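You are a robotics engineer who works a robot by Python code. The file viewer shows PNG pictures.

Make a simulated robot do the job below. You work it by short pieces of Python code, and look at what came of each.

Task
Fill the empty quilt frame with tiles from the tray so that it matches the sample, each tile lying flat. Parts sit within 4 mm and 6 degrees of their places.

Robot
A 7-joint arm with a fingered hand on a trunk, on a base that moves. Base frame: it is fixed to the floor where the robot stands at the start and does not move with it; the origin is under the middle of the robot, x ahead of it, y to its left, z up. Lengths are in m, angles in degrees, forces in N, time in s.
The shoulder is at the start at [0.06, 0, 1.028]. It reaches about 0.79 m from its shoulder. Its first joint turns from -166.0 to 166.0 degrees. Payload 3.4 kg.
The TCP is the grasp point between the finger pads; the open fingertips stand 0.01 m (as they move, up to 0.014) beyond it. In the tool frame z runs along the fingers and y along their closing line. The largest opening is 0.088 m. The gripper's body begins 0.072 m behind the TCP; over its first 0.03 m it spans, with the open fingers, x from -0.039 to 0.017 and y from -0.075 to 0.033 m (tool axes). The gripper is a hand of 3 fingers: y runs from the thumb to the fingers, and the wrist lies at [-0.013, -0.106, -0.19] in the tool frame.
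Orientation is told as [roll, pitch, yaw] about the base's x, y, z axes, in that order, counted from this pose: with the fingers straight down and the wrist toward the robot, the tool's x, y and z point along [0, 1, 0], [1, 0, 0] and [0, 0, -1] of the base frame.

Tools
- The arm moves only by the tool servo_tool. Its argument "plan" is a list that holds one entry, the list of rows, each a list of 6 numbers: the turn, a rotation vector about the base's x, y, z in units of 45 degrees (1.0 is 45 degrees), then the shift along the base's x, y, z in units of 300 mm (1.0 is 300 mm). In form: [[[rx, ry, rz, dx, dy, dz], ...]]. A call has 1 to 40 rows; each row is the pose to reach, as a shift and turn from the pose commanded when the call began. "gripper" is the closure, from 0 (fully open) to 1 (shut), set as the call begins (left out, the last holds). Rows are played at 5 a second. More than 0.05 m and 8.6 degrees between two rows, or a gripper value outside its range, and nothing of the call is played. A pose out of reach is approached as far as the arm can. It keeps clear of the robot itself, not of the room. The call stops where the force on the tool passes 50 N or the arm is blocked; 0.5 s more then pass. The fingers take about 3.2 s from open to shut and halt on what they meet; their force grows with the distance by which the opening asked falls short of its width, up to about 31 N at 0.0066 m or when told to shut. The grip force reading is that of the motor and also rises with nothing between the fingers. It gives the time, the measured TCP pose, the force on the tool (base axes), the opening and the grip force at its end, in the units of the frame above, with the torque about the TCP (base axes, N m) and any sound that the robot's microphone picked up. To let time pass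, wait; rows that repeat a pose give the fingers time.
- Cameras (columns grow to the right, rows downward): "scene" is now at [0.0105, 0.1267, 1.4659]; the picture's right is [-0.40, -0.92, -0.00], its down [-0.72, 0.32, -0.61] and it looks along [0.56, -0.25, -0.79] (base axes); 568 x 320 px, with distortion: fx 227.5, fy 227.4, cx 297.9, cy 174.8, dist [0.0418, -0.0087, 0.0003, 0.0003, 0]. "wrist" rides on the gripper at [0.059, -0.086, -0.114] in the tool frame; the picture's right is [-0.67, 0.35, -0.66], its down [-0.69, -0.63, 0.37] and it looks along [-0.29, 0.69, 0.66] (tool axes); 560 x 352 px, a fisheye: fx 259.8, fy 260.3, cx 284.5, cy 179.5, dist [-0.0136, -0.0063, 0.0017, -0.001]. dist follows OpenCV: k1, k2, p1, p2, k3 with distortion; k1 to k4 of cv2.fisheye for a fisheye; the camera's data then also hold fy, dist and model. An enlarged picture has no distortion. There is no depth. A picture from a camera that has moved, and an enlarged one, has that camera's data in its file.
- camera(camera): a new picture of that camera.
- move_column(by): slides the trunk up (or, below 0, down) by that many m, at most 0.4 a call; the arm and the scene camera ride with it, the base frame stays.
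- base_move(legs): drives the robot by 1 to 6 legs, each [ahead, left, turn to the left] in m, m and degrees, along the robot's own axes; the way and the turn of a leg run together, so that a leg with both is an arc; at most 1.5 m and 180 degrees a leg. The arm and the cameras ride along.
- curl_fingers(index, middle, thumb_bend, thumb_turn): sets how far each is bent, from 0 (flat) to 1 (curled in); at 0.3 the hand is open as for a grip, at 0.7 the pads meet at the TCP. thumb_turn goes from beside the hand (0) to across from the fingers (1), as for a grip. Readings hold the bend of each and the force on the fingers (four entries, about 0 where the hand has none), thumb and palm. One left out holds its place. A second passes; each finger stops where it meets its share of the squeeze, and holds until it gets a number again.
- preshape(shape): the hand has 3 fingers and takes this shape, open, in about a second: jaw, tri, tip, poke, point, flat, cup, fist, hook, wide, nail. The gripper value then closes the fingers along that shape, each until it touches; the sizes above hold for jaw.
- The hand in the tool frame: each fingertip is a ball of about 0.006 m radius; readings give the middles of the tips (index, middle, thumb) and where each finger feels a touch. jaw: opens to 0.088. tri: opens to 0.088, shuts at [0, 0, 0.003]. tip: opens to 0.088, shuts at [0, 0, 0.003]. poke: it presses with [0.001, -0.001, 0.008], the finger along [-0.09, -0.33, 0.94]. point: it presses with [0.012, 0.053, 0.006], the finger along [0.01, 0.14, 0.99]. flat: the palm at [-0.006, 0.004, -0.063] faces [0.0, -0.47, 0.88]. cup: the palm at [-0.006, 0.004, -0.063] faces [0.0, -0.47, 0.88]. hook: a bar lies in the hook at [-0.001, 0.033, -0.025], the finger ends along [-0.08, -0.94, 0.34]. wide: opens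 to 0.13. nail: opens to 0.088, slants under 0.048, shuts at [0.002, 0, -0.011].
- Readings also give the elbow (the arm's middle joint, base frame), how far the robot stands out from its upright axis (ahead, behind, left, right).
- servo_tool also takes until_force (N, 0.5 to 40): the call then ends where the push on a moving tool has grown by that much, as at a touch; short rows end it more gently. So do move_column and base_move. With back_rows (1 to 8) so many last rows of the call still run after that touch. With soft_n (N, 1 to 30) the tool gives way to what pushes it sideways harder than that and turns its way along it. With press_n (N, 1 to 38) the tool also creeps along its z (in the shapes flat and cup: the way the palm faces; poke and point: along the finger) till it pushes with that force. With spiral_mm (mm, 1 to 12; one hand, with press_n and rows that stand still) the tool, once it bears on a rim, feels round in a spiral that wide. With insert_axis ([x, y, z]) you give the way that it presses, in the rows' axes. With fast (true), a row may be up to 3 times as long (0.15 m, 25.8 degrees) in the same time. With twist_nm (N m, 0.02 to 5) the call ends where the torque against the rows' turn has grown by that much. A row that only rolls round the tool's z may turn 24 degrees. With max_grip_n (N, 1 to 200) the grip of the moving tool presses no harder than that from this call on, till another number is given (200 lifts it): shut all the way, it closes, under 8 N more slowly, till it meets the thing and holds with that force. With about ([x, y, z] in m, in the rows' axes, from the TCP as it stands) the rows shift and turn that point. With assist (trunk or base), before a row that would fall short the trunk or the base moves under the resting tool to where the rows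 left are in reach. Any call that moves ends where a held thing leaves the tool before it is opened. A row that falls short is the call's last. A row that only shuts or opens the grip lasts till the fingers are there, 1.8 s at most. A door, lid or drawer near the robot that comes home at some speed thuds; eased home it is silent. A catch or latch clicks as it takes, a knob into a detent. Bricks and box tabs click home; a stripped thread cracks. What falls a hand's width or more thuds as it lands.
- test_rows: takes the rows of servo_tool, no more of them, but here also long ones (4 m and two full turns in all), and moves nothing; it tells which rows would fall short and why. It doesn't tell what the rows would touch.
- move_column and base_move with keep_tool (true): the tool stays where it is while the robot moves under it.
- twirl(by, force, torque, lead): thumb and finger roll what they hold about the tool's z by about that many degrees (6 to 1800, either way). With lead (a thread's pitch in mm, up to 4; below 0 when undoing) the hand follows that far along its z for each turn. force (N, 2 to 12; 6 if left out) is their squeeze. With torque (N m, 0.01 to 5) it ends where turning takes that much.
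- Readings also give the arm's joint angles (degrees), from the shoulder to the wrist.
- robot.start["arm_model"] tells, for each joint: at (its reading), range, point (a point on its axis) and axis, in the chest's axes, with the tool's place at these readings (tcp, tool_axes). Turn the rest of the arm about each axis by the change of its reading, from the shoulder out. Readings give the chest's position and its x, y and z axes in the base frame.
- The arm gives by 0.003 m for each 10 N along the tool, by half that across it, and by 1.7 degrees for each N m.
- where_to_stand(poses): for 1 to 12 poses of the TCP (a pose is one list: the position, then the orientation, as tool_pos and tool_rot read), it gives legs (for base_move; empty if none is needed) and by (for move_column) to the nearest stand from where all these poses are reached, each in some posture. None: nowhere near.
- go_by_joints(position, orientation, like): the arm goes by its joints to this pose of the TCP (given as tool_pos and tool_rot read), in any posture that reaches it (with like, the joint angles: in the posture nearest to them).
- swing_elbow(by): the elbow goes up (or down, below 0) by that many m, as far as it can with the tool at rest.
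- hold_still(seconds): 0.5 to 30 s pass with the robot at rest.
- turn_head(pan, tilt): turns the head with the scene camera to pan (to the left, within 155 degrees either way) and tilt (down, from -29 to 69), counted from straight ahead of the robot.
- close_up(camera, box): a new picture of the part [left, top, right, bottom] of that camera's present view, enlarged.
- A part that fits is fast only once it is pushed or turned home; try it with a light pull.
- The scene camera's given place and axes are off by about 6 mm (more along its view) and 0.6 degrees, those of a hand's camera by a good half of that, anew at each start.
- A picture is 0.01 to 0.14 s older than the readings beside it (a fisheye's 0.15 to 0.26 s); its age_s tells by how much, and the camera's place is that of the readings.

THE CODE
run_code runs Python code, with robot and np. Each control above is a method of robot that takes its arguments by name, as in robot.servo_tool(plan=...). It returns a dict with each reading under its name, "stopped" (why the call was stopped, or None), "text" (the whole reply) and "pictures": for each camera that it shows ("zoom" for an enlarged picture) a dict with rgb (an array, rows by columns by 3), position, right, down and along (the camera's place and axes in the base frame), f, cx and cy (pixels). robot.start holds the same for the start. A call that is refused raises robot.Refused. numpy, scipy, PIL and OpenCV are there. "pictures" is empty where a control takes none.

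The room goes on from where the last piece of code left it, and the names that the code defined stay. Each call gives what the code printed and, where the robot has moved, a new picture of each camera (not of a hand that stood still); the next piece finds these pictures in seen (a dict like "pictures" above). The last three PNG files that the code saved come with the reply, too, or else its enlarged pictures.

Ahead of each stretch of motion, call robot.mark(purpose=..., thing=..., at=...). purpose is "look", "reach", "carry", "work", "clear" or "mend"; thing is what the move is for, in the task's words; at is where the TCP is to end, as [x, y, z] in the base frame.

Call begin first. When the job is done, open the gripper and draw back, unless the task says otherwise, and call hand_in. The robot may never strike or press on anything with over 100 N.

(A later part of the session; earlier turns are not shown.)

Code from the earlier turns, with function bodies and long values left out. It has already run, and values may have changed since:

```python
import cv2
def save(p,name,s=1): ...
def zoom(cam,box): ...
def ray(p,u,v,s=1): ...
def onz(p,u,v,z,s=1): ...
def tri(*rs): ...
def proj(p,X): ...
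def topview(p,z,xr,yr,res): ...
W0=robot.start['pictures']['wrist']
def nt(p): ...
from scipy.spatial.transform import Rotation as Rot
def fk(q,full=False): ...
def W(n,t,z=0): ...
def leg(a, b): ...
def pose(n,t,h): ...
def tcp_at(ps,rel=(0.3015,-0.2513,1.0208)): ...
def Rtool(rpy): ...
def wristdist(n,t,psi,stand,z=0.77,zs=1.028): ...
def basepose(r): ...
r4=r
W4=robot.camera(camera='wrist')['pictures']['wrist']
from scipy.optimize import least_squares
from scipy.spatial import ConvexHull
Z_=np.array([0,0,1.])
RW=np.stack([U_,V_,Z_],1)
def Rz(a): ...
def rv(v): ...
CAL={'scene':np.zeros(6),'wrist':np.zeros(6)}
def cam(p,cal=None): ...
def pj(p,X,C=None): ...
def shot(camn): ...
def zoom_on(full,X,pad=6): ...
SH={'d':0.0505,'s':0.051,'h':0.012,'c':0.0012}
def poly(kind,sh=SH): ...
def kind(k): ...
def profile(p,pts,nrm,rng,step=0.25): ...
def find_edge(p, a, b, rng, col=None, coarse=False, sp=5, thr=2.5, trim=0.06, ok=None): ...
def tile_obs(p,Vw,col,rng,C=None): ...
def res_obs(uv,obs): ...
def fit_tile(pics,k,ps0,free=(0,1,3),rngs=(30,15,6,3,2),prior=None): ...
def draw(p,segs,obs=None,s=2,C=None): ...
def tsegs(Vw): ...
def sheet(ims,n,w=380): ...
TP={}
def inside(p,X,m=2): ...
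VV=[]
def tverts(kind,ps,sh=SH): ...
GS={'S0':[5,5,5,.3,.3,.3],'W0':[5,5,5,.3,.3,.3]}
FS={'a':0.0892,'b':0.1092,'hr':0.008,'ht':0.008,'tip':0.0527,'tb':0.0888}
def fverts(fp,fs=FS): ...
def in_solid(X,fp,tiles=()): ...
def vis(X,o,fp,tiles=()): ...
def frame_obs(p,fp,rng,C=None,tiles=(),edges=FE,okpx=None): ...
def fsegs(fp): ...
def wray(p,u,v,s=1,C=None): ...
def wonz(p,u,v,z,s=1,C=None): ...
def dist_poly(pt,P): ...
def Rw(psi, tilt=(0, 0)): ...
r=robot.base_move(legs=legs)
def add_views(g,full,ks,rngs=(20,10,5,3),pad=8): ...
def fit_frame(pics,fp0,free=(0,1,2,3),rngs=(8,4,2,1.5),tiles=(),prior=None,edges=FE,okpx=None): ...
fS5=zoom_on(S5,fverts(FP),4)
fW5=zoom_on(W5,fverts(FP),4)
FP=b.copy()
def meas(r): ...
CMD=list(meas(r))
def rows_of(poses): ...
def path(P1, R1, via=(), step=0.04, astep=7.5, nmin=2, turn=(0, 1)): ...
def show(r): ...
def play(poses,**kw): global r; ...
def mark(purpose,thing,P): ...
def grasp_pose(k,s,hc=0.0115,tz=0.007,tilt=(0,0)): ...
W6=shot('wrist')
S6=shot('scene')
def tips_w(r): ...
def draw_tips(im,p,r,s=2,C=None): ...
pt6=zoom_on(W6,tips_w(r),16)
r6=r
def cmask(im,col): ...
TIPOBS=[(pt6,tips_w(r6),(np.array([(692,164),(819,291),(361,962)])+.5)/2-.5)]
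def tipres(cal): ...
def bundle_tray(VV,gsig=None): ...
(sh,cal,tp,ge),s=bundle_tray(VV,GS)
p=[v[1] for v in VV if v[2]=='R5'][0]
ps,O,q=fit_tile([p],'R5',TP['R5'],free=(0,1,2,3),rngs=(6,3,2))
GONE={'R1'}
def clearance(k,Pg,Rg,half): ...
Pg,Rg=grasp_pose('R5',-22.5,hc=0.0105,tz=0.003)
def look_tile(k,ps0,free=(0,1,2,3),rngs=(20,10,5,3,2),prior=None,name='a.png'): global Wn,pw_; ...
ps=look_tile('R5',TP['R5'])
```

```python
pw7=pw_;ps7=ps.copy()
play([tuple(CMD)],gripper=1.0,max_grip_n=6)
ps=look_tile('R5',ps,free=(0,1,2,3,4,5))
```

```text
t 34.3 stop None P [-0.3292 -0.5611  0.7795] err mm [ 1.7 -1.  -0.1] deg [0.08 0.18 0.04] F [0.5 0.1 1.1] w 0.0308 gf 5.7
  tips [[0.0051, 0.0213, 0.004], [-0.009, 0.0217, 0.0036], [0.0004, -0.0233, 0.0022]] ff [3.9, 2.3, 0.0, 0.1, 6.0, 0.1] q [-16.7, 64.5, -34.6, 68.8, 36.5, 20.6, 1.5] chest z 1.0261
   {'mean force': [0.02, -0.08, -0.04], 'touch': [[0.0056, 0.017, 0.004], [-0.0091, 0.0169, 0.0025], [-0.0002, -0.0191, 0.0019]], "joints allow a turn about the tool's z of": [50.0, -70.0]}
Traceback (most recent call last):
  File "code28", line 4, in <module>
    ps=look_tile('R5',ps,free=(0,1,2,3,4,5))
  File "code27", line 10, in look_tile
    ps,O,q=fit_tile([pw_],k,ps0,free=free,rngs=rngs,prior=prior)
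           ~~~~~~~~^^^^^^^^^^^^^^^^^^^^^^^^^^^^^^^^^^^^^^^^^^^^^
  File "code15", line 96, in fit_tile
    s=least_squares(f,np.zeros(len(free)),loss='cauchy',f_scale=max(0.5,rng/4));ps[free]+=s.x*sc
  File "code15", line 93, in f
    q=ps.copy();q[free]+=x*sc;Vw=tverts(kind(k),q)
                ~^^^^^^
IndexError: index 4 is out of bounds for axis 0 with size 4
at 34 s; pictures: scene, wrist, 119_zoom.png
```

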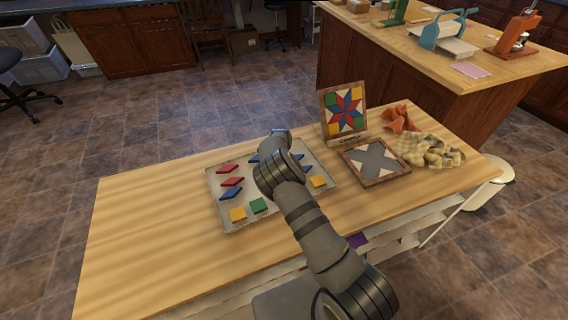

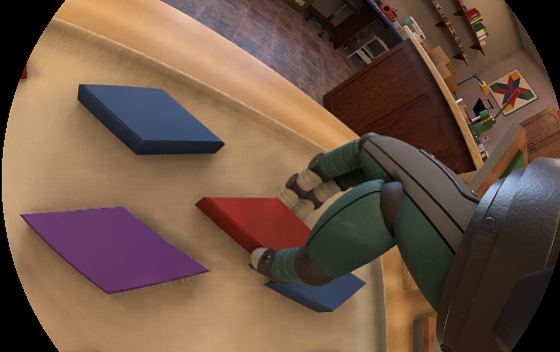

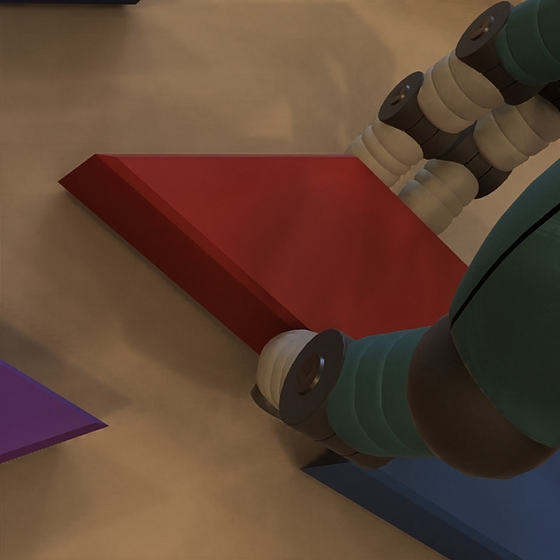

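```python
def tile_obs(p,Vw,col,rng,C=None,inner=None):
    C=C or cam(p);uv=pj(p,Vw,C);hv=ConvexHull(uv).vertices;obs=[];he=set()
    okf=p.get('ok');ok=(lambda t,pts:okf(pts)) if okf else None
    for i,j in zip(hv,np.roll(hv,-1)):
        he|={(i,j),(j,i)}
        q=find_edge(p,uv[i],uv[j],rng,col,ok=ok)
        if len(q): obs.append((i,j,q))
    pxmm=p['f']/np.linalg.norm(Vw.mean(0)-C[0])*1e-3
    if inner is None: inner=rng<=3 and pxmm>4
    if inner:
        for a in range(4):
            b=(a+1)%4
            for lo in (0,4):
                i,j=lo+4+a,lo+4+b
                n=np.cross(Vw[lo+b]-Vw[lo+a],Vw[i]-Vw[lo+a]);n/=np.linalg.norm(n);d=C[0]-Vw[i];d/=np.linalg.norm(d)
                if (i,j) in he or n@d<0.35: continue
                q=find_edge(p,uv[i],uv[j],rng,thr=1.2,ok=ok)
                if len(q):
                    q=q[cmask(p['flt'][q[:,1].round().astype(int).clip(0,p['flt'].shape[0]-1),q[:,0].round().astype(int).clip(0,p['flt'].shape[1]-1)],col)]
                    if len(q): obs.append((i,j,q))
    return obs
SH0=dict(SH)
SH.update(c=0.001,e=0.0018,h=0.0152)
items=[[pw7,'R5',np.r_[ps7,0,0]]]
for k in ('B3',):
    p=zoom_on(Wn,tverts('d',TP[k]),4);a,O,q=fit_tile([p],k,np.r_[TP[k],0,0],free=(0,1,2,3));items.append([p,k,a]);print(a,q,p['f'])
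for g,p,k,o in VV:
    if g in('W4','W5') and k in ('Y1','G1','B1','B2','R2'): items.append([p,k,fit_tile([p],k,np.r_[TP[k],0,0],free=(0,1,2,3),rngs=(6,4))[0]])
for rng in (5,3,2):
    OO=[tile_obs(p,tverts(kind(k),a),k[0],rng,inner=True) for p,k,a in items]
    def un(x):
        sh=dict(SH);sh.update(zip('hce',x[:3]*1e-3));return sh,[np.r_[x[3+4*i:7+4*i]*[1e-3,1e-3,1e-3,1],0,0] for i in range(len(items))]
    def f(x):
        sh,pp=un(x);return np.concatenate([res_obs(pj(p,tverts(kind(k),a,sh)),o) for (p,k,_),a,o in zip(items,pp,OO)])
    s=least_squares(f,np.concatenate([[SH[c]*1e3 for c in 'hce']]+[a[:4]*[1e3,1e3,1e3,1] for _,_,a in items]),loss='cauchy',f_scale=rng/4)
    sh,pp=un(s.x);SH.update(sh)
    for it,a in zip(items,pp): it[2]=a
    print({c:round(SH[c]*1e3,2) for c in SH},np.median(abs(s.fun)))
for p,k,a in items: print(k,((a[:4]-TP[k])*[1e3,1e3,1e3,1]).round(2))
save(draw(pw7,tsegs(tverts('d',items[0][2])),OO[0]),'b.png')
ps7=items[0][2]
print('free fit before grip',fit_tile([pw7],'R5',ps7,free=range(6),rngs=(3,2))[0],ps7)
ps=look_tile('R5',ps7,free=(0,1,2,3,4,5),prior=[.05,.05,.3,.05,.3,.3])
```

```text
[-0.4217 -0.5251  0.7649  5.858   0.      0.    ] (225, 0.06) 584.0
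{'d': np.float64(50.88), 's': np.float64(51.06), 'h': np.float64(14.77), 'c': np.float64(0.95), 'e': np.float64(1.54)} 0.14357145798433807
{'d': np.float64(50.88), 's': np.float64(51.06), 'h': np.float64(14.76), 'c': np.float64(0.95), 'e': np.float64(1.54)} 0.13042352405332905
{'d': np.float64(50.88), 's': np.float64(51.06), 'h': np.float64(14.72), 'c': np.float64(0.95), 'e': np.float64(1.53)} 0.11373165031874563
R5 [ 0.74 -0.42 -0.65 -0.04]
B3 [ 0.41 -0.36 -0.13 -0.02]
Y1 [-0.35 -1.55  0.64 -0.04]
G1 [-0.25 -1.67  0.86 -0.06]
B1 [-0.09 -0.83  0.04 -0.09]
B2 [-0.14 -1.34  0.48 -0.14]
R2 [-0.18 -1.46  0.73 -0.1 ]
Y1 [0.48 0.1  0.56 0.  ]
G1 [ 0.53  0.12  0.55 -0.  ]
B1 [ 0.49  0.47  0.29 -0.05]
B2 [ 0.61 -0.11  0.9  -0.08]
R2 [ 0.36  0.53  0.23 -0.09]
free fit before grip [-0.3323 -0.5594  0.7653 -0.6907  0.2454 -0.2138] [-0.3325 -0.5596  0.7654 -0.5816  0.      0.    ]
R5 pose [-0.3326 -0.5592  0.7659 -0.9054 -0.4755 -0.1437] (256, 0.1) moved [-0.1  0.4  0.5] | in tool mm [ 3.77  0.48 13.56] ball h [ 9.6  9.9 11.4]
at 34 s; pictures: b.png, a.png
```

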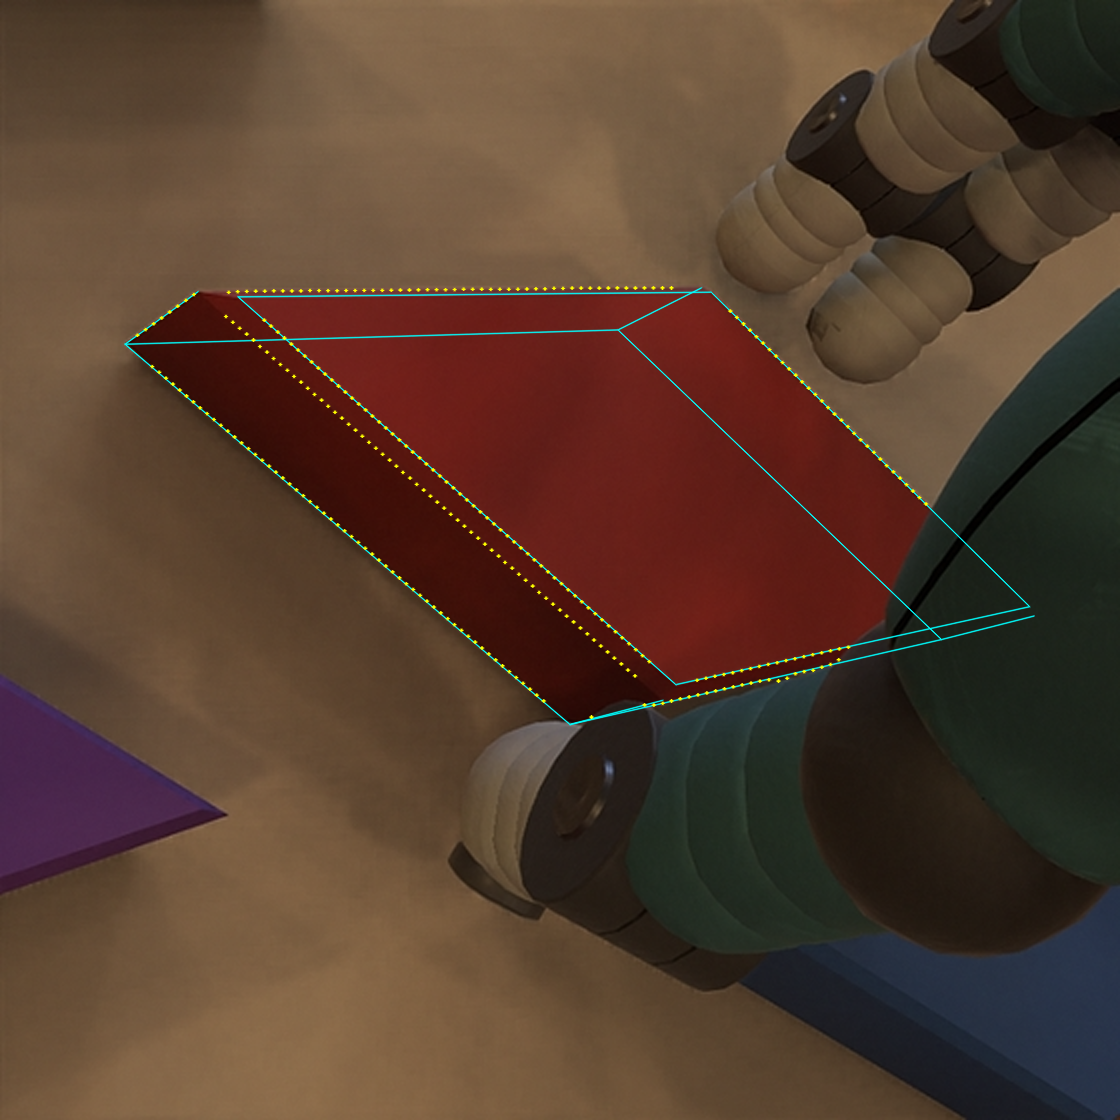

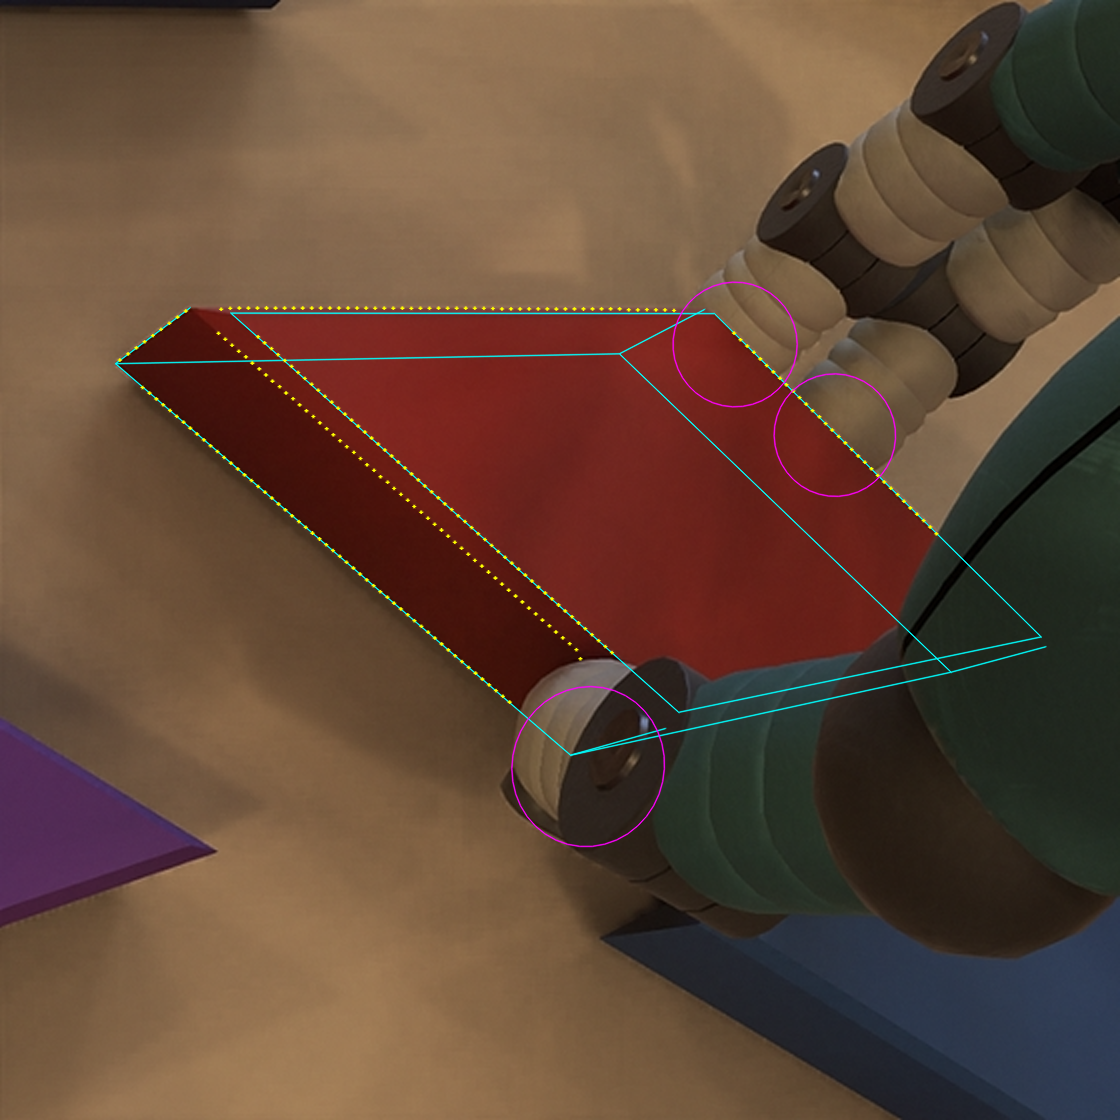

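```python
SP=0.05197
def Rof(ps): return rv([ps[4],ps[5],0])@Rz(ps[3]) if len(ps)>4 else Rz(ps[3])
def psof(P,R):
    z=R[:,2];ax=np.cross(Z_,z);s=np.linalg.norm(ax);w=ax/max(s,1e-12)*np.degrees(np.arcsin(min(s,1)));Y=rv(w).T@R
    return np.array([*P,np.degrees(np.arctan2(Y[1,0],Y[0,0])),w[0],w[1]])
def in_hand(ps): P,R=meas(r);return R.T@(ps[:3]-P),R.T@Rof(ps)
def held_pose(H): P,R=meas(r);return psof(P+R@H[0],R@H[1])
def slot(ph):
    rad=SP*np.cos(np.pi/8) if ph%45 else SP*(1+np.sqrt(.5))
    return np.array([rad*np.cos(np.radians(ph)),rad*np.sin(np.radians(ph)),0])
def tool_for(H,fp,ph,yaw,dz,off=(0,0),tilt=(0,0)):
    Rf=Rof(fp);Rt=Rf@rv([*tilt,0])@Rz(yaw);Pt=fp[:3]+Rf@(slot(ph)+[off[0],off[1],dz])
    R=Rt@H[1].T;return Pt-R@H[0],R
fS5b,Oa,qa=fit_frame([fS5,fW5],FP);print(fS5b,qa,fit_frame([fW5],FP)[0])
FP=np.r_[fit_frame([fW5],FP)[0],0,0]
H=in_hand(ps);GONE.add('R5');PLACED=[]
Ph,Rh=tool_for(H,FP,202.5,22.5,0.016)
up=np.array([0,0,1.])
pp=path(Ph,Rh,via=[CMD[0]+0.07*up,CMD[0]+0.11*up,Ph+0.08*up,Ph+0.05*up],turn=(0.1,0.9))
print(len(pp),robot.test_rows(plan=[rows_of(pp)])['text'])
mark('carry','red diamond tile',Ph-0.016*up)
play(pp)
ps=look_tile('R5',held_pose(H),free=range(6),prior=[.05,.05,.1,.05,.1,.1])
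H2=in_hand(ps);print('slip',(H2[0]-H[0])*1e3,Rot.from_matrix(H2[1]@H[1].T).as_rotvec(degrees=True))
```

```text
[ 0.0128 -0.7234  0.7772 -0.0293] (963, 0.31) [ 0.0128 -0.7237  0.7777 -0.0391]
14 every row is in reach
fingertips at the last pose, as now bent (base frame): [[0.678, 0.254, 0.803], [0.673, 0.267, 0.804], [0.718, 0.277, 0.805]]
t 37.6 stop None P [-0.0256 -0.7431  0.8065] err mm [ 2.1 -0.5 -0.8] deg [0.02 0.08 0.04] F [-0.2 -0.1 -0.6] w 0.0298 gf 5.8
  tips [[0.0051, 0.0213, 0.004], [-0.0094, 0.0214, 0.004], [-0.0007, -0.0237, 0.0035]] ff [3.7, 2.3, 0.0, 0.0, 6.1, 0.0] q [49.8, 53.3, -0.3, 73.8, 49.6, 38.6, -86.2] chest z 1.0265
   {'touch': [[0.0054, 0.0173, 0.0041], [-0.0094, 0.0175, 0.0037], [-0.0004, -0.0192, 0.0035]], "joints allow a turn about the tool's z of": [130.0, -40.0]}
R5 pose [-0.0285 -0.7451  0.7919 21.9895  0.0349  1.001 ] (257, 0.08) moved [ 1.1 -2.5 -1.1] | in tool mm [ 2.73 -2.09 14.66] ball h [10.8 10.7 11. ]
slip [-1.045  -2.5618  1.0904] [-0.024   0.9155  0.5127]
at 38 s; pictures: scene, wrist, a.png
```

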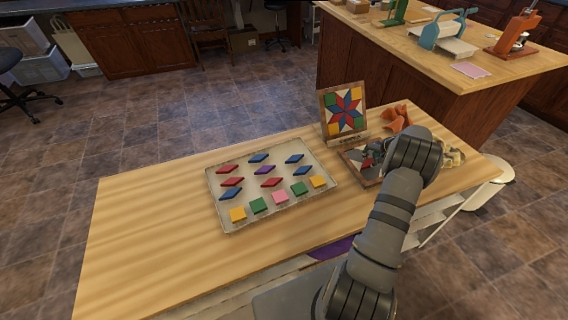

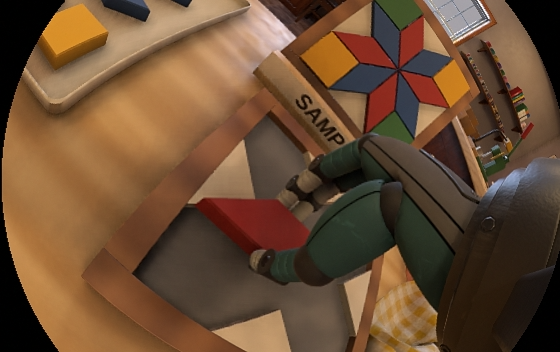

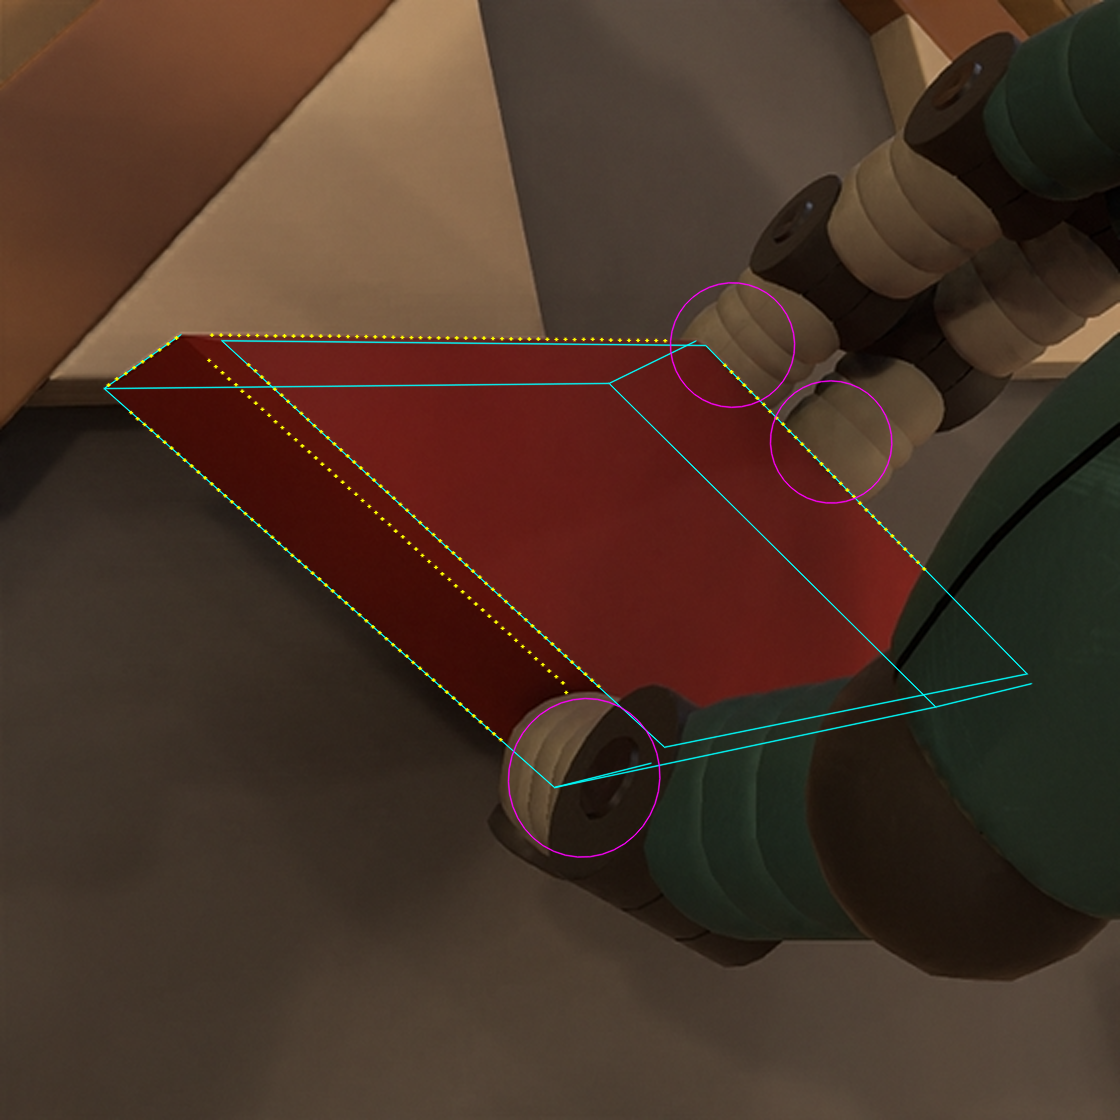

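```python
HM=np.zeros((352,560),np.uint8)
cv2.fillPoly(HM,[np.array([(275,200),(278,180),(300,160),(318,147),(360,130),(385,130),(450,166),(500,156),(560,150),(560,352),(432,352),(437,300),(400,243),(367,266),(330,288),(300,292),(275,297),(243,283),(243,262),(250,246),(300,243),(308,226),(293,222)])],1)
def okpx(p,pts):
    x=(pts[:,0]-p['cx'])/p['f'];y=(pts[:,1]-p['cy'])/p['f'];good=np.ones(len(pts),bool)
    if p['cam']=='wrist':
        q=dict(W4,position=np.zeros(3),right=[1,0,0],down=[0,1,0],along=[0,0,1]);uv=proj(q,np.stack([x,y,x*0+1],1)).round().astype(int)
        good=HM[uv[:,1].clip(0,351),uv[:,0].clip(0,559)]==0
    for hull in p.get('hide',[]):
        good&=np.array([cv2.pointPolygonTest(hull,(float(a),float(b)),True)<-4 for a,b in pts],bool)
    return good
BOXES=[[175,110,305,240],[130,200,290,345],[225,85,345,190],[215,245,400,350]]
def frame_pics(held=None,boxes=BOXES):
    pics=[]
    for b in boxes:
        p=zoom('wrist',b);p['cam']='wrist'
        if held is not None: p['hide']=[cv2.convexHull(pj(p,tverts(kind(held[0]),held[1])).astype(np.float32))]
        pics.append(p)
    return pics
def rel(ps,fp,ph):
    Rf=Rof(fp);q=psof(Rf.T@(ps[:3]-fp[:3])-slot(ph),Rf.T@Rof(ps));m=180 if ph%45 else 90
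    q[3]=(q[3]-(ph if ph%45 else 0)+m/2)%m-m/2;return (q*[1e3,1e3,1e3,1,1,1]).round(2)
pics=frame_pics(('R5',ps));print([p['f'] for p in pics])
fp,O,q=fit_frame(pics,FP,free=(0,1,2,3),rngs=(16,8,4),okpx=okpx);print(fp,q,rel(ps,fp,202.5))
fp,O,q=fit_frame(pics,fp,free=range(6),rngs=(4,2),okpx=okpx);print(fp,q,rel(ps,fp,202.5))
save(sheet([draw(p,fsegs(fp),o,1.4) for p,o in zip(pics,O)],2,784),'b.png')
```

```text
[1025.8, 654.0, 1132.7, 618.0]
[ 0.0138 -0.7244  0.7761 -0.148   0.      0.    ] (1626, 0.44) [ 2.15 -2.47 15.79 -0.36  0.03  1.  ]
[ 0.0138 -0.7243  0.776  -0.096   0.1453 -0.0163] (1631, 0.33) [ 2.12 -2.47 15.89 -0.42 -0.11  1.02]
at 38 s; pictures: b.png
```

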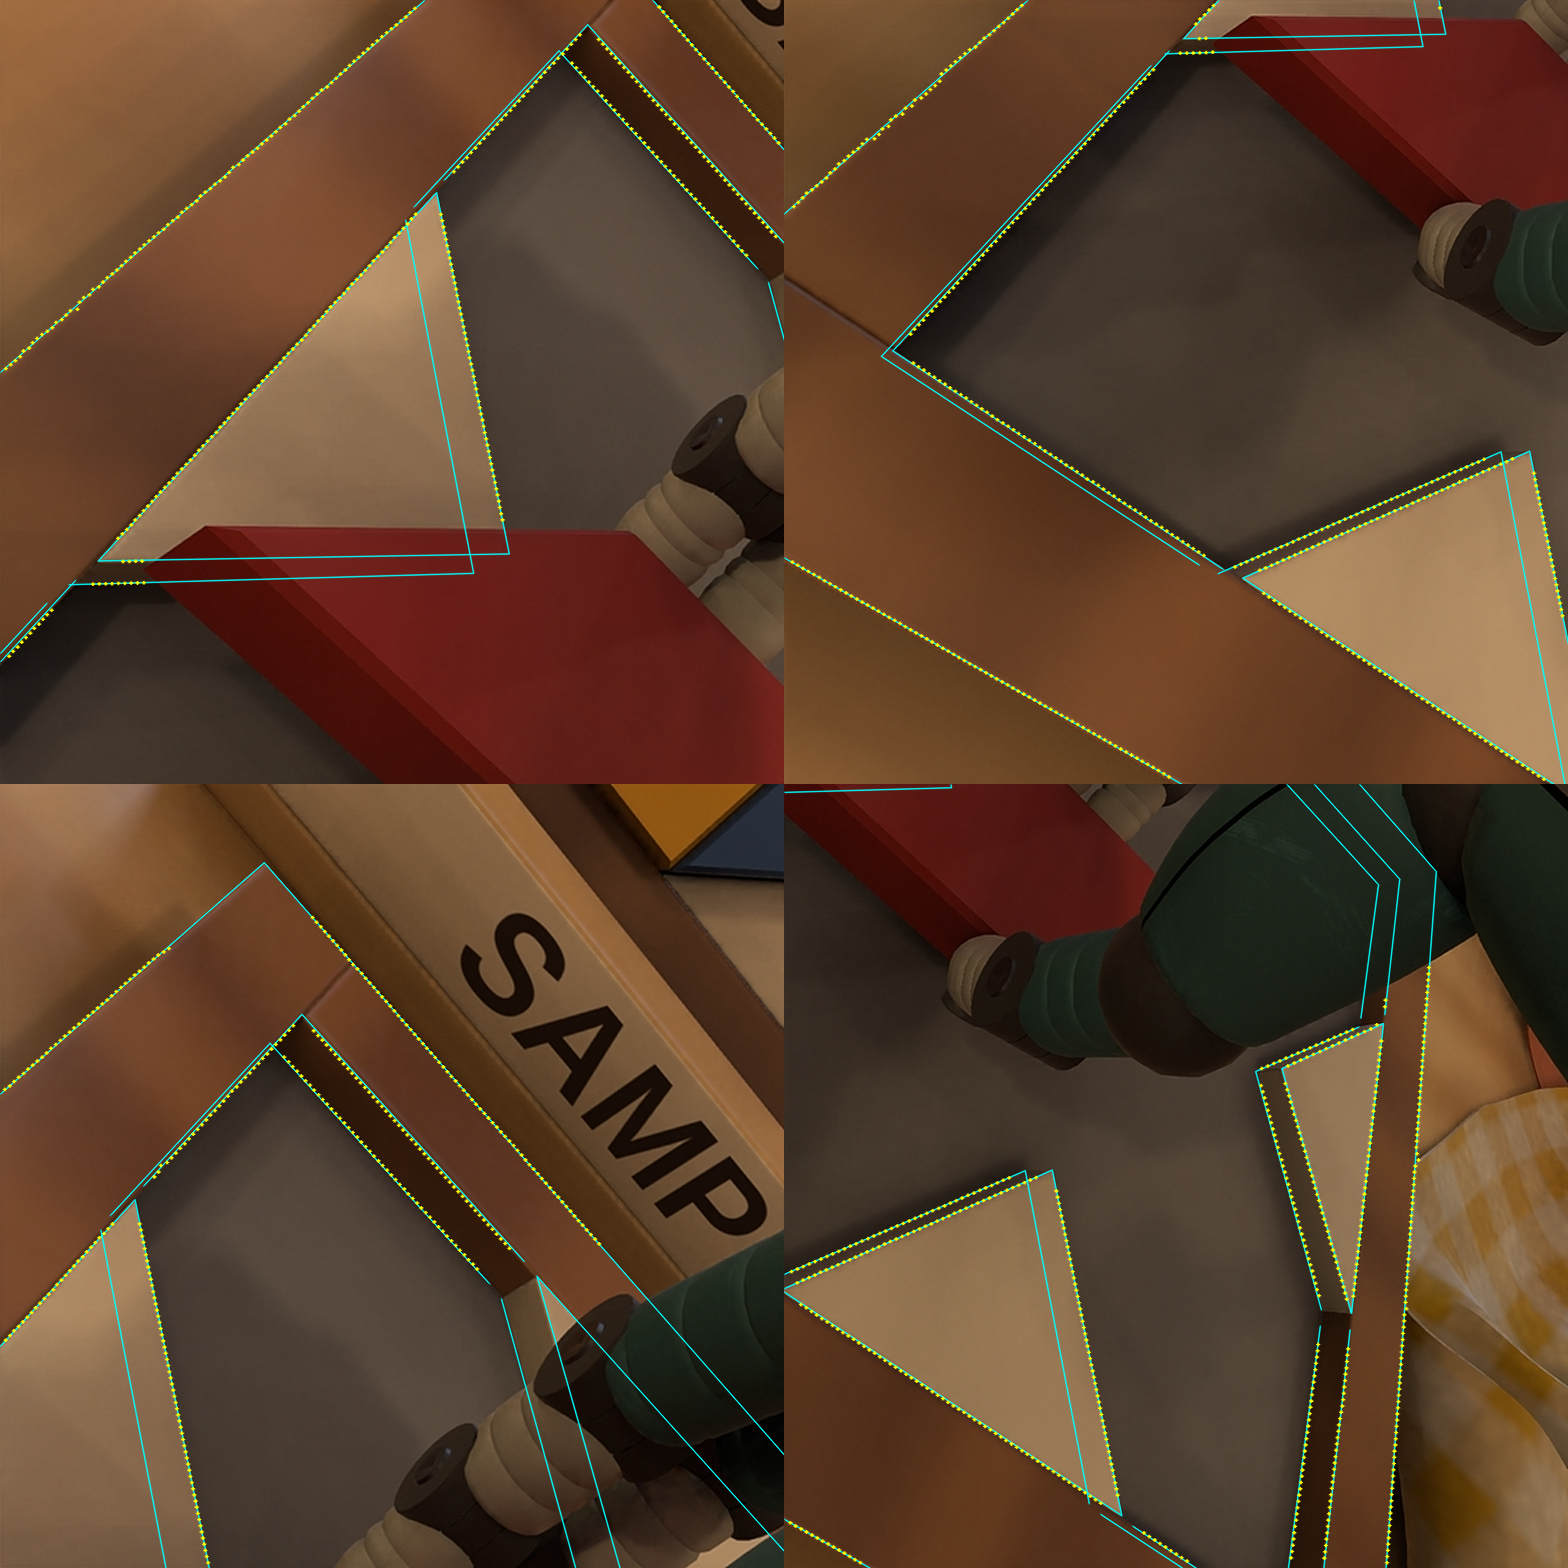

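```python
def refit_shape(sets,fix='b',extra=None):
    keys=[c for c in FS if c!=fix];m=np.array([1e-3]*3+[1]*3)
    def un(x):
        fs=dict(FS);fs.update(zip(keys,x[:len(keys)]*1e-3));return fs,x[len(keys):].reshape(-1,6)*m
    def f(x):
        fs,fps=un(x);return np.concatenate([res_obs(pj(p,fverts(a,fs)),o) for (pics,O,_),a in zip(sets,fps) for p,o in zip(pics,O)])
    s=least_squares(f,np.concatenate([[FS[c]*1e3 for c in keys]]+[a/m for _,_,a in sets]),loss='cauchy',f_scale=0.5)
    fs,fps=un(s.x);print({c:round(float(fs[c])*1e3,2) for c in fs},np.median(abs(s.fun)));return fs,fps
for it in range(2):
    fp,O,q=fit_frame(pics,fp,free=range(6),rngs=(2,),okpx=okpx)
    fs,fps=refit_shape([(pics,O,fp)]);FS.update(fs);fp=fps[0]
FSETS=[(pics,O,fp)];print(fp,rel(ps,fp,202.5))
FP=fp;H=in_hand(ps)
def look_place(k,ph,rngs=(8,4,2)):
    global ps,FP,H,pics
    ps=look_tile(k,held_pose(H),free=range(6),prior=[.05,.05,.1,.05,.1,.1]);H2=in_hand(ps)
    print(' slip',((H2[0]-H[0])*1e3).round(2),Rot.from_matrix(H2[1]@H[1].T).as_rotvec(degrees=True).round(2));H=H2
    pics=frame_pics((k,ps));tl=placed_world(FP)
    fp,O,q=fit_frame(pics,FP,free=(0,1,2,3),rngs=rngs[:-1],okpx=okpx,tiles=tl)
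    fp,O,q=fit_frame(pics,fp,free=range(6),rngs=(3,rngs[-1]),okpx=okpx,tiles=placed_world(fp),prior=[.01,.01,.01,.01,2,2])
    print(' frame',fp,q,'change',((fp-FP)*[1e3,1e3,1e3,1,1,1]).round(2),'\n REL',rel(ps,fp,ph));FP=fp
    save(sheet([draw(p,fsegs(fp),o,1) for p,o in zip(pics,O)],2,560),'b.png')
    FSETS.append((pics,O,fp))
def placed_world(fp): return [(k,psof(fp[:3]+Rof(fp)@q[:3],Rof(fp)@Rof(q))) for k,ph,q in PLACED]
P1,R1=tool_for(H,FP,202.5,22.5,0.002,off=(0.001,-0.001))
CMD[:]=meas(r)
play(path(P1,R1,via=[P1+0.012*up],step=0.006))
look_place('R5',202.5)
```

```text
{'a': 88.89, 'b': 108.25, 'hr': 7.37, 'ht': 7.45, 'tip': 52.45, 'tb': 88.78} 0.1829125404421435
{'a': 88.89, 'b': 108.25, 'hr': 7.37, 'ht': 7.45, 'tip': 52.45, 'tb': 88.78} 0.17303920503432438
[ 0.0138 -0.7243  0.7763 -0.0937  0.1362 -0.0128] [ 2.08 -2.46 15.58 -0.42 -0.1   1.01]
t 39.2 stop None P [-0.0255 -0.743   0.7929] err mm [ 1.4 -1.3 -0.1] deg [-0.09 -0.09  0.08] F [ 0.3 -0.2  0. ] w 0.0298 gf 5.8
  tips [[0.0051, 0.0213, 0.004], [-0.0094, 0.0214, 0.004], [-0.0007, -0.0237, 0.0035]] ff [3.7, 2.4, 0.1, 0.0, 6.1, 0.0] q [50.3, 54.7, 0.8, 74.0, 50.2, 36.4, -88.8] chest z 1.0265
   {'touch': [[0.0052, 0.0171, 0.0049], [-0.0089, 0.0164, 0.0031], [-0.0005, -0.019, 0.0023]], "joints allow a turn about the tool's z of": [130.0, -40.0]}
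R5 pose [-0.0299 -0.7432  0.7779 22.4538  0.1434 -0.1239] (255, 0.09) moved [-1.7  1.8 -0.3] | in tool mm [ 4.45 -0.25 14.92] ball h [11.1 11.2 11.3]
 slip [1.72 1.83 0.26] [-0.1  -0.03  0.03]
 frame [ 0.0125 -0.724   0.7771 -0.0612  0.1373  0.048 ] (1599, 0.19) change [-1.33  0.3   0.71  0.03  0.    0.06] 
 REL [ 2.02 -0.8   0.9   0.02  0.01 -0.17]
at 39 s; pictures: scene, wrist, a.png, b.png
```

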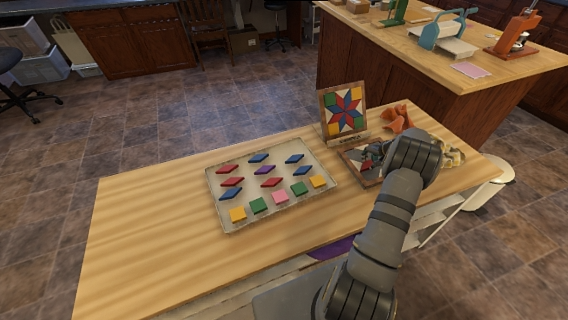

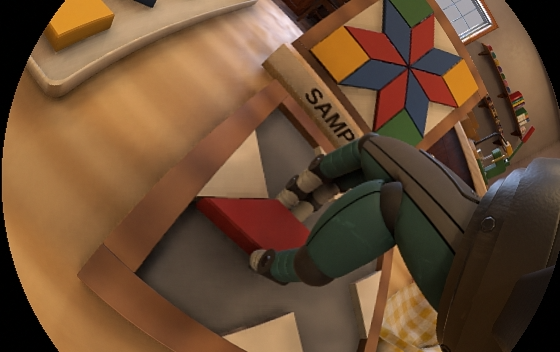

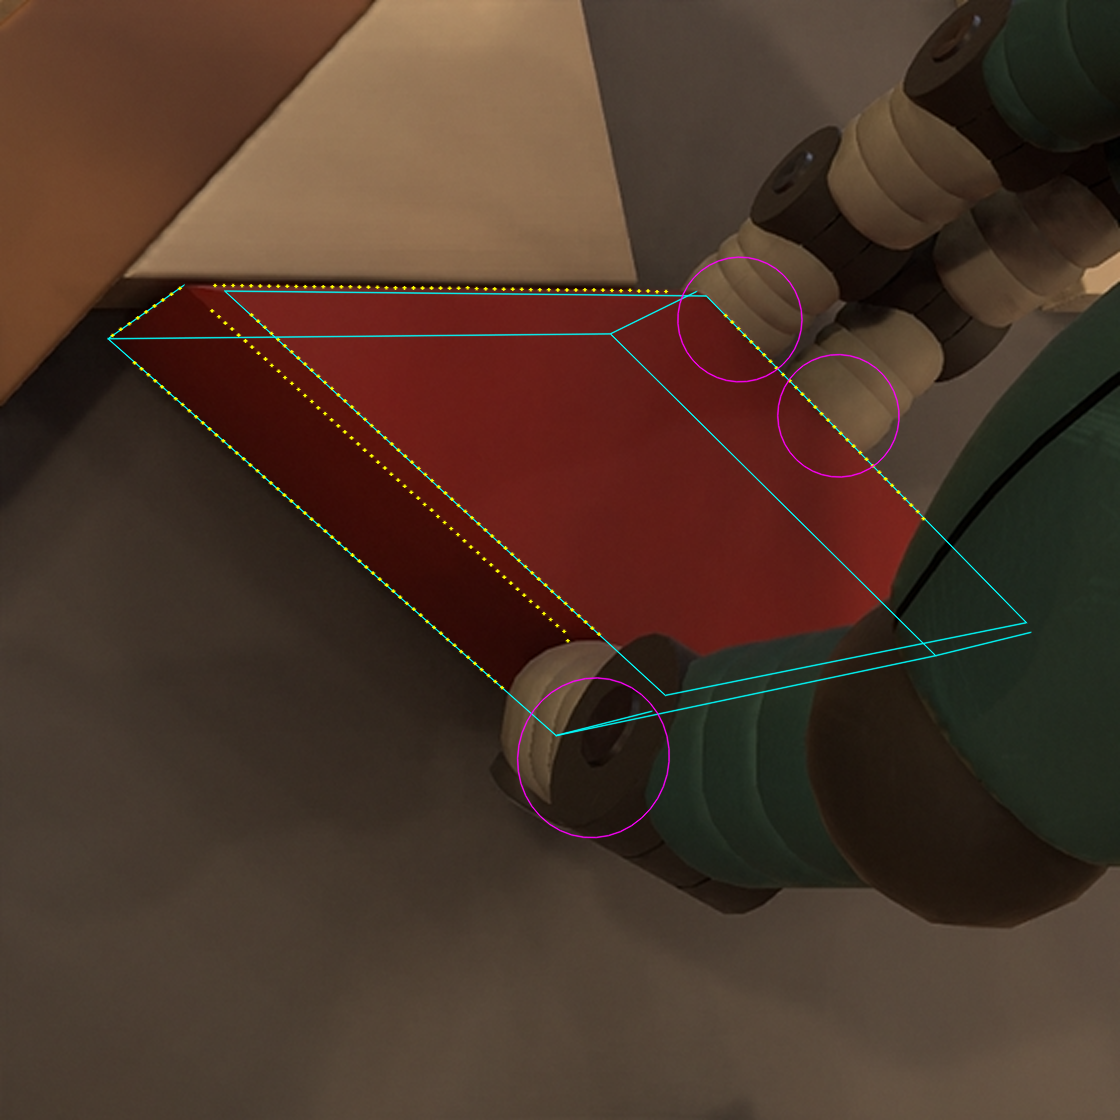

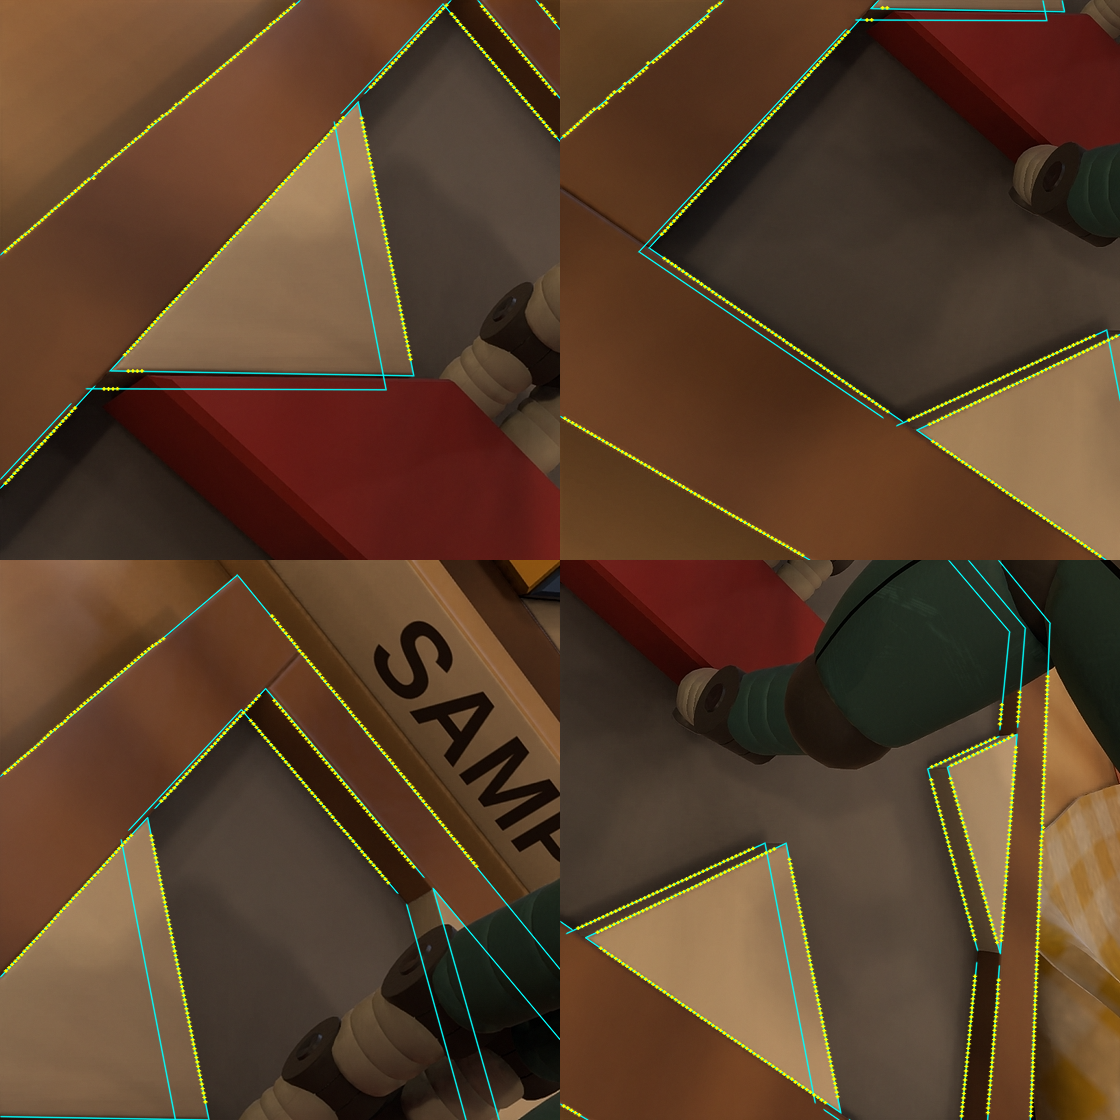

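```python
Ts=[]
for rr,p in ((robot.start,W0),(r4,W4),(r6,W6),(r,Wn)):
    P,R=meas(rr);o,Rc=cam(dict(p,cam='wrist'),np.zeros(6));Ts.append((R.T@(o-P),R.T@Rc));print((Ts[-1][0]*1e3).round(1),Rot.from_matrix(Ts[-1][1]@Ts[0][1].T).as_rotvec(degrees=True).round(2))
TC=(np.array([0.059,-0.086,-0.114]),Rot.from_matrix([t[1] for t in Ts]).mean().as_matrix())
def rebase(p,pose=None):
    P,R=pose or CMD;p=dict(p);p['position']=RW@(P+R@TC[0]);p['right'],p['down'],p['along']=(RW@R@TC[1]).T;return p
I0=(np.zeros(3),np.eye(3))
q=rebase(pt6,I0);TIPOBS=[(q,np.array(r6['fingertips']),TIPOBS[0][2])]
print('tip residual mm',tipres(CAL['wrist'])*0.7)
o,Rc=cam(pw_);o2,Rc2=cam(rebase(pw_,I0));print('tile in tool',(o2+Rc2@Rc.T@(ps[:3]-o))*1e3)
im=draw(rebase(pw_,meas(r)),[]);save(draw_tips(im,rebase(pw_,meas(r)),r),'a.png')
```

```text
[  58.8  -87.3 -113.3] [0. 0. 0.]
[  59.4  -85.8 -114.2] [0.29 0.07 0.03]
[  58.2  -86.3 -113.7] [ 0.36  0.08 -0.04]
[  60.2  -85.8 -113.8] [0.22 0.06 0.07]
tip residual mm [-0.1501  0.7796 -0.7568  0.659   0.3001  1.216 ]
tile in tool [ 3.2986 -0.3882 14.7359]
at 39 s; pictures: a.png
```

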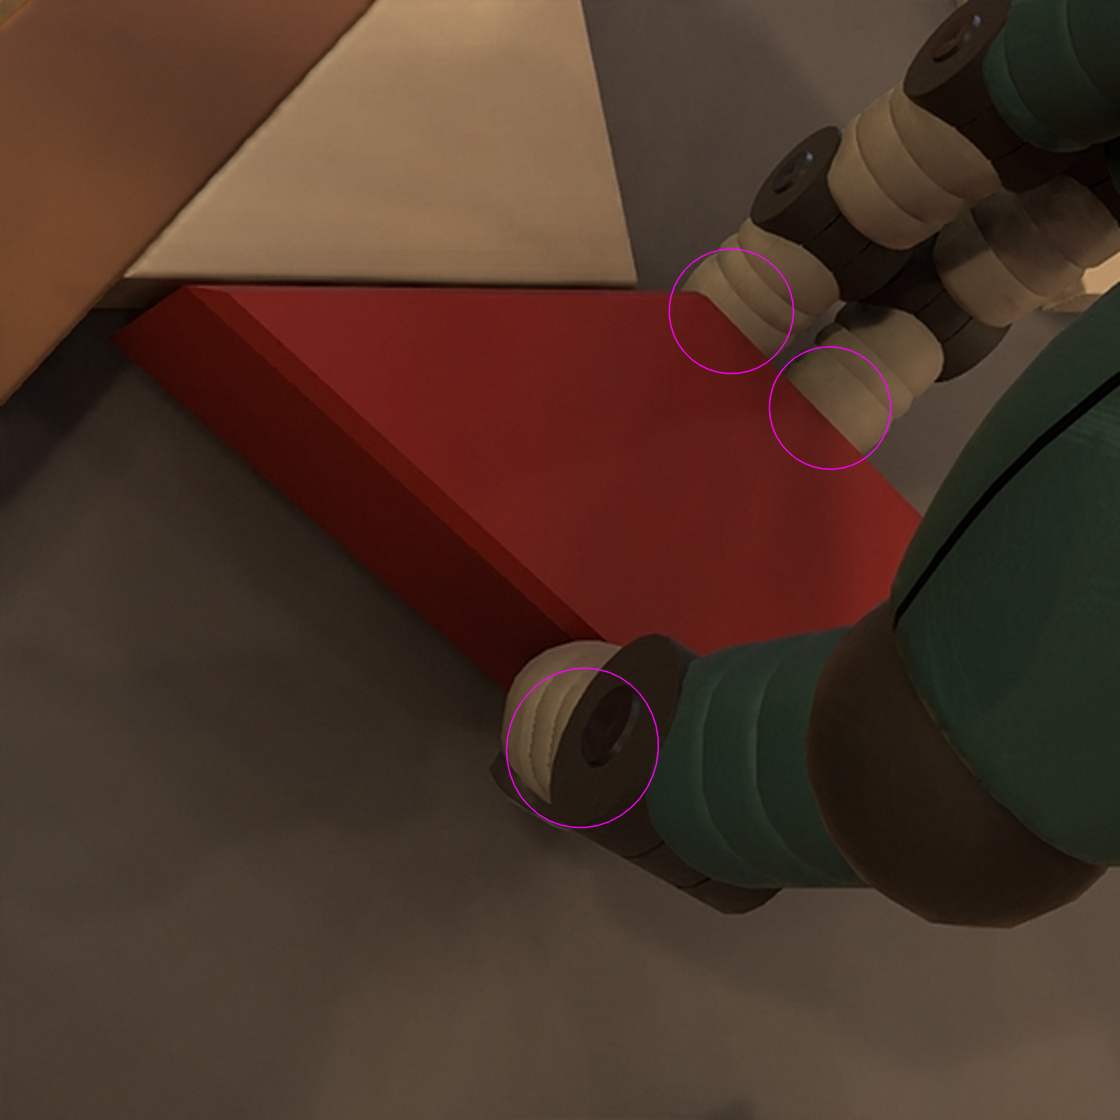

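```python
CAL['wrist'][1]+=0.0008
def shot(camn):
    p=robot.camera(camera=camn)['pictures'][camn];p['cam']=camn;return rebase(p) if camn=='wrist' else p
def zoom(camn,box):
    p=robot.close_up(camera=camn,box=box)['pictures']['zoom'];p['cam']=camn;return rebase(p) if camn=='wrist' else p
def in_hand(ps): P,R=CMD;return R.T@(ps[:3]-P),R.T@Rof(ps)
def held_pose(H): P,R=CMD;return psof(P+R@H[0],R@H[1])
def tips_w(r): P,R=CMD;return P+np.array(r['fingertips'])@R.T
def look_tile(k,ps0,free=(0,1,2,3),rngs=(20,10,5,3,2),prior=None,name='a.png'):
    global Wn,pw_
    if len(ps0)==4: ps0=np.r_[ps0,0,0]
    Wn=shot('wrist');Vw=tverts(kind(k),ps0)
    pw_=zoom_on(Wn,np.vstack([Vw,tips_w(r)]),10)
    ps,O,q=fit_tile([pw_],k,ps0,free=[i for i in free if i<4],rngs=rngs[:-2],prior=None if prior is None else prior[:4])
    ps,O,q=fit_tile([pw_],k,ps,free=free,rngs=rngs[-3:],prior=prior)
    save(draw_tips(draw(pw_,tsegs(tverts(kind(k),ps)),O[0],1.5),pw_,r,1.5),name)
    P,R=CMD;print(k,'pose',ps,q,'moved',((ps-ps0)[:3]*1e3).round(1),'| in tool mm',((ps[:3]-P)@R*1e3).round(2),'ball h',((tips_w(r)[:,2]-ps[2])*1e3).round(1))
    return ps
look_place('R5',202.5,rngs=(16,8,4,2))
P1,R1=tool_for(H,FP,202.5,22.5,-0.0002,off=(0,0.0002))
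print((P1-CMD[0])*1e3)
play([(P1,R1)])
look_place('R5',202.5)
```

```text
R5 pose [-0.0303 -0.7401  0.7755 22.2437  6.627  -0.405 ] (192, 0.1) moved [ 1.   1.7 -2.5] | in tool mm [ 3.44  1.41 17.46] ball h [13.6 13.7 13.8]
 slip [-1.01  1.66  2.54] [-6.38 -0.45  0.17]
 frame [ 0.0128 -0.7233  0.777  -0.0809  0.2304  0.1277] (1601, 0.2) change [ 0.26  0.7  -0.04 -0.02  0.09  0.08] 
 REL [ 1.32  1.5  -1.53 -0.17  6.4  -0.52]
[-1.1557  0.657   1.3569]
t 40.0 stop None P [-0.0291 -0.7445  0.7942] err mm [-1.  -3.5 -0.1] deg [-0.2  -0.11 -0.23] F [-0.1 -0.2 -1.2] w 0.0299 gf 6.5
  tips [[0.0044, 0.0216, 0.0036], [-0.0094, 0.0214, 0.004], [-0.0007, -0.0237, 0.0035]] ff [3.8, 2.5, 0.0, 0.0, 6.1, 0.0] q [44.1, 56.3, -5.9, 68.8, 43.5, 41.3, -77.3] chest z 1.0265
   {'touch': [[0.0047, 0.0163, 0.0047], [-0.0092, 0.0167, 0.0039], [-0.0003, -0.0196, 0.0028]], "joints allow a turn about the tool's z of": [120.0, -30.0]}
R5 pose [-0.0351 -0.7393  0.7745 24.6922  8.8871  3.5082] (129, 0.51) moved [-3.5  2.2 -2.3] | in tool mm [ 6.85  3.89 19.53] ball h [14.  13.6 18.7]
 slip [3.41 2.48 2.07] [-8.77  2.79 -2.6 ]
 frame [ 0.0147 -0.7234  0.7768  0.1062  0.0713  0.17  ] (1608, 0.2) change [ 1.92 -0.05 -0.19  0.19 -0.16  0.04] 
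 REL [-5.42  2.6  -2.42  2.1   8.82  3.32]
at 40 s; pictures: scene, wrist, a.png, b.png
```

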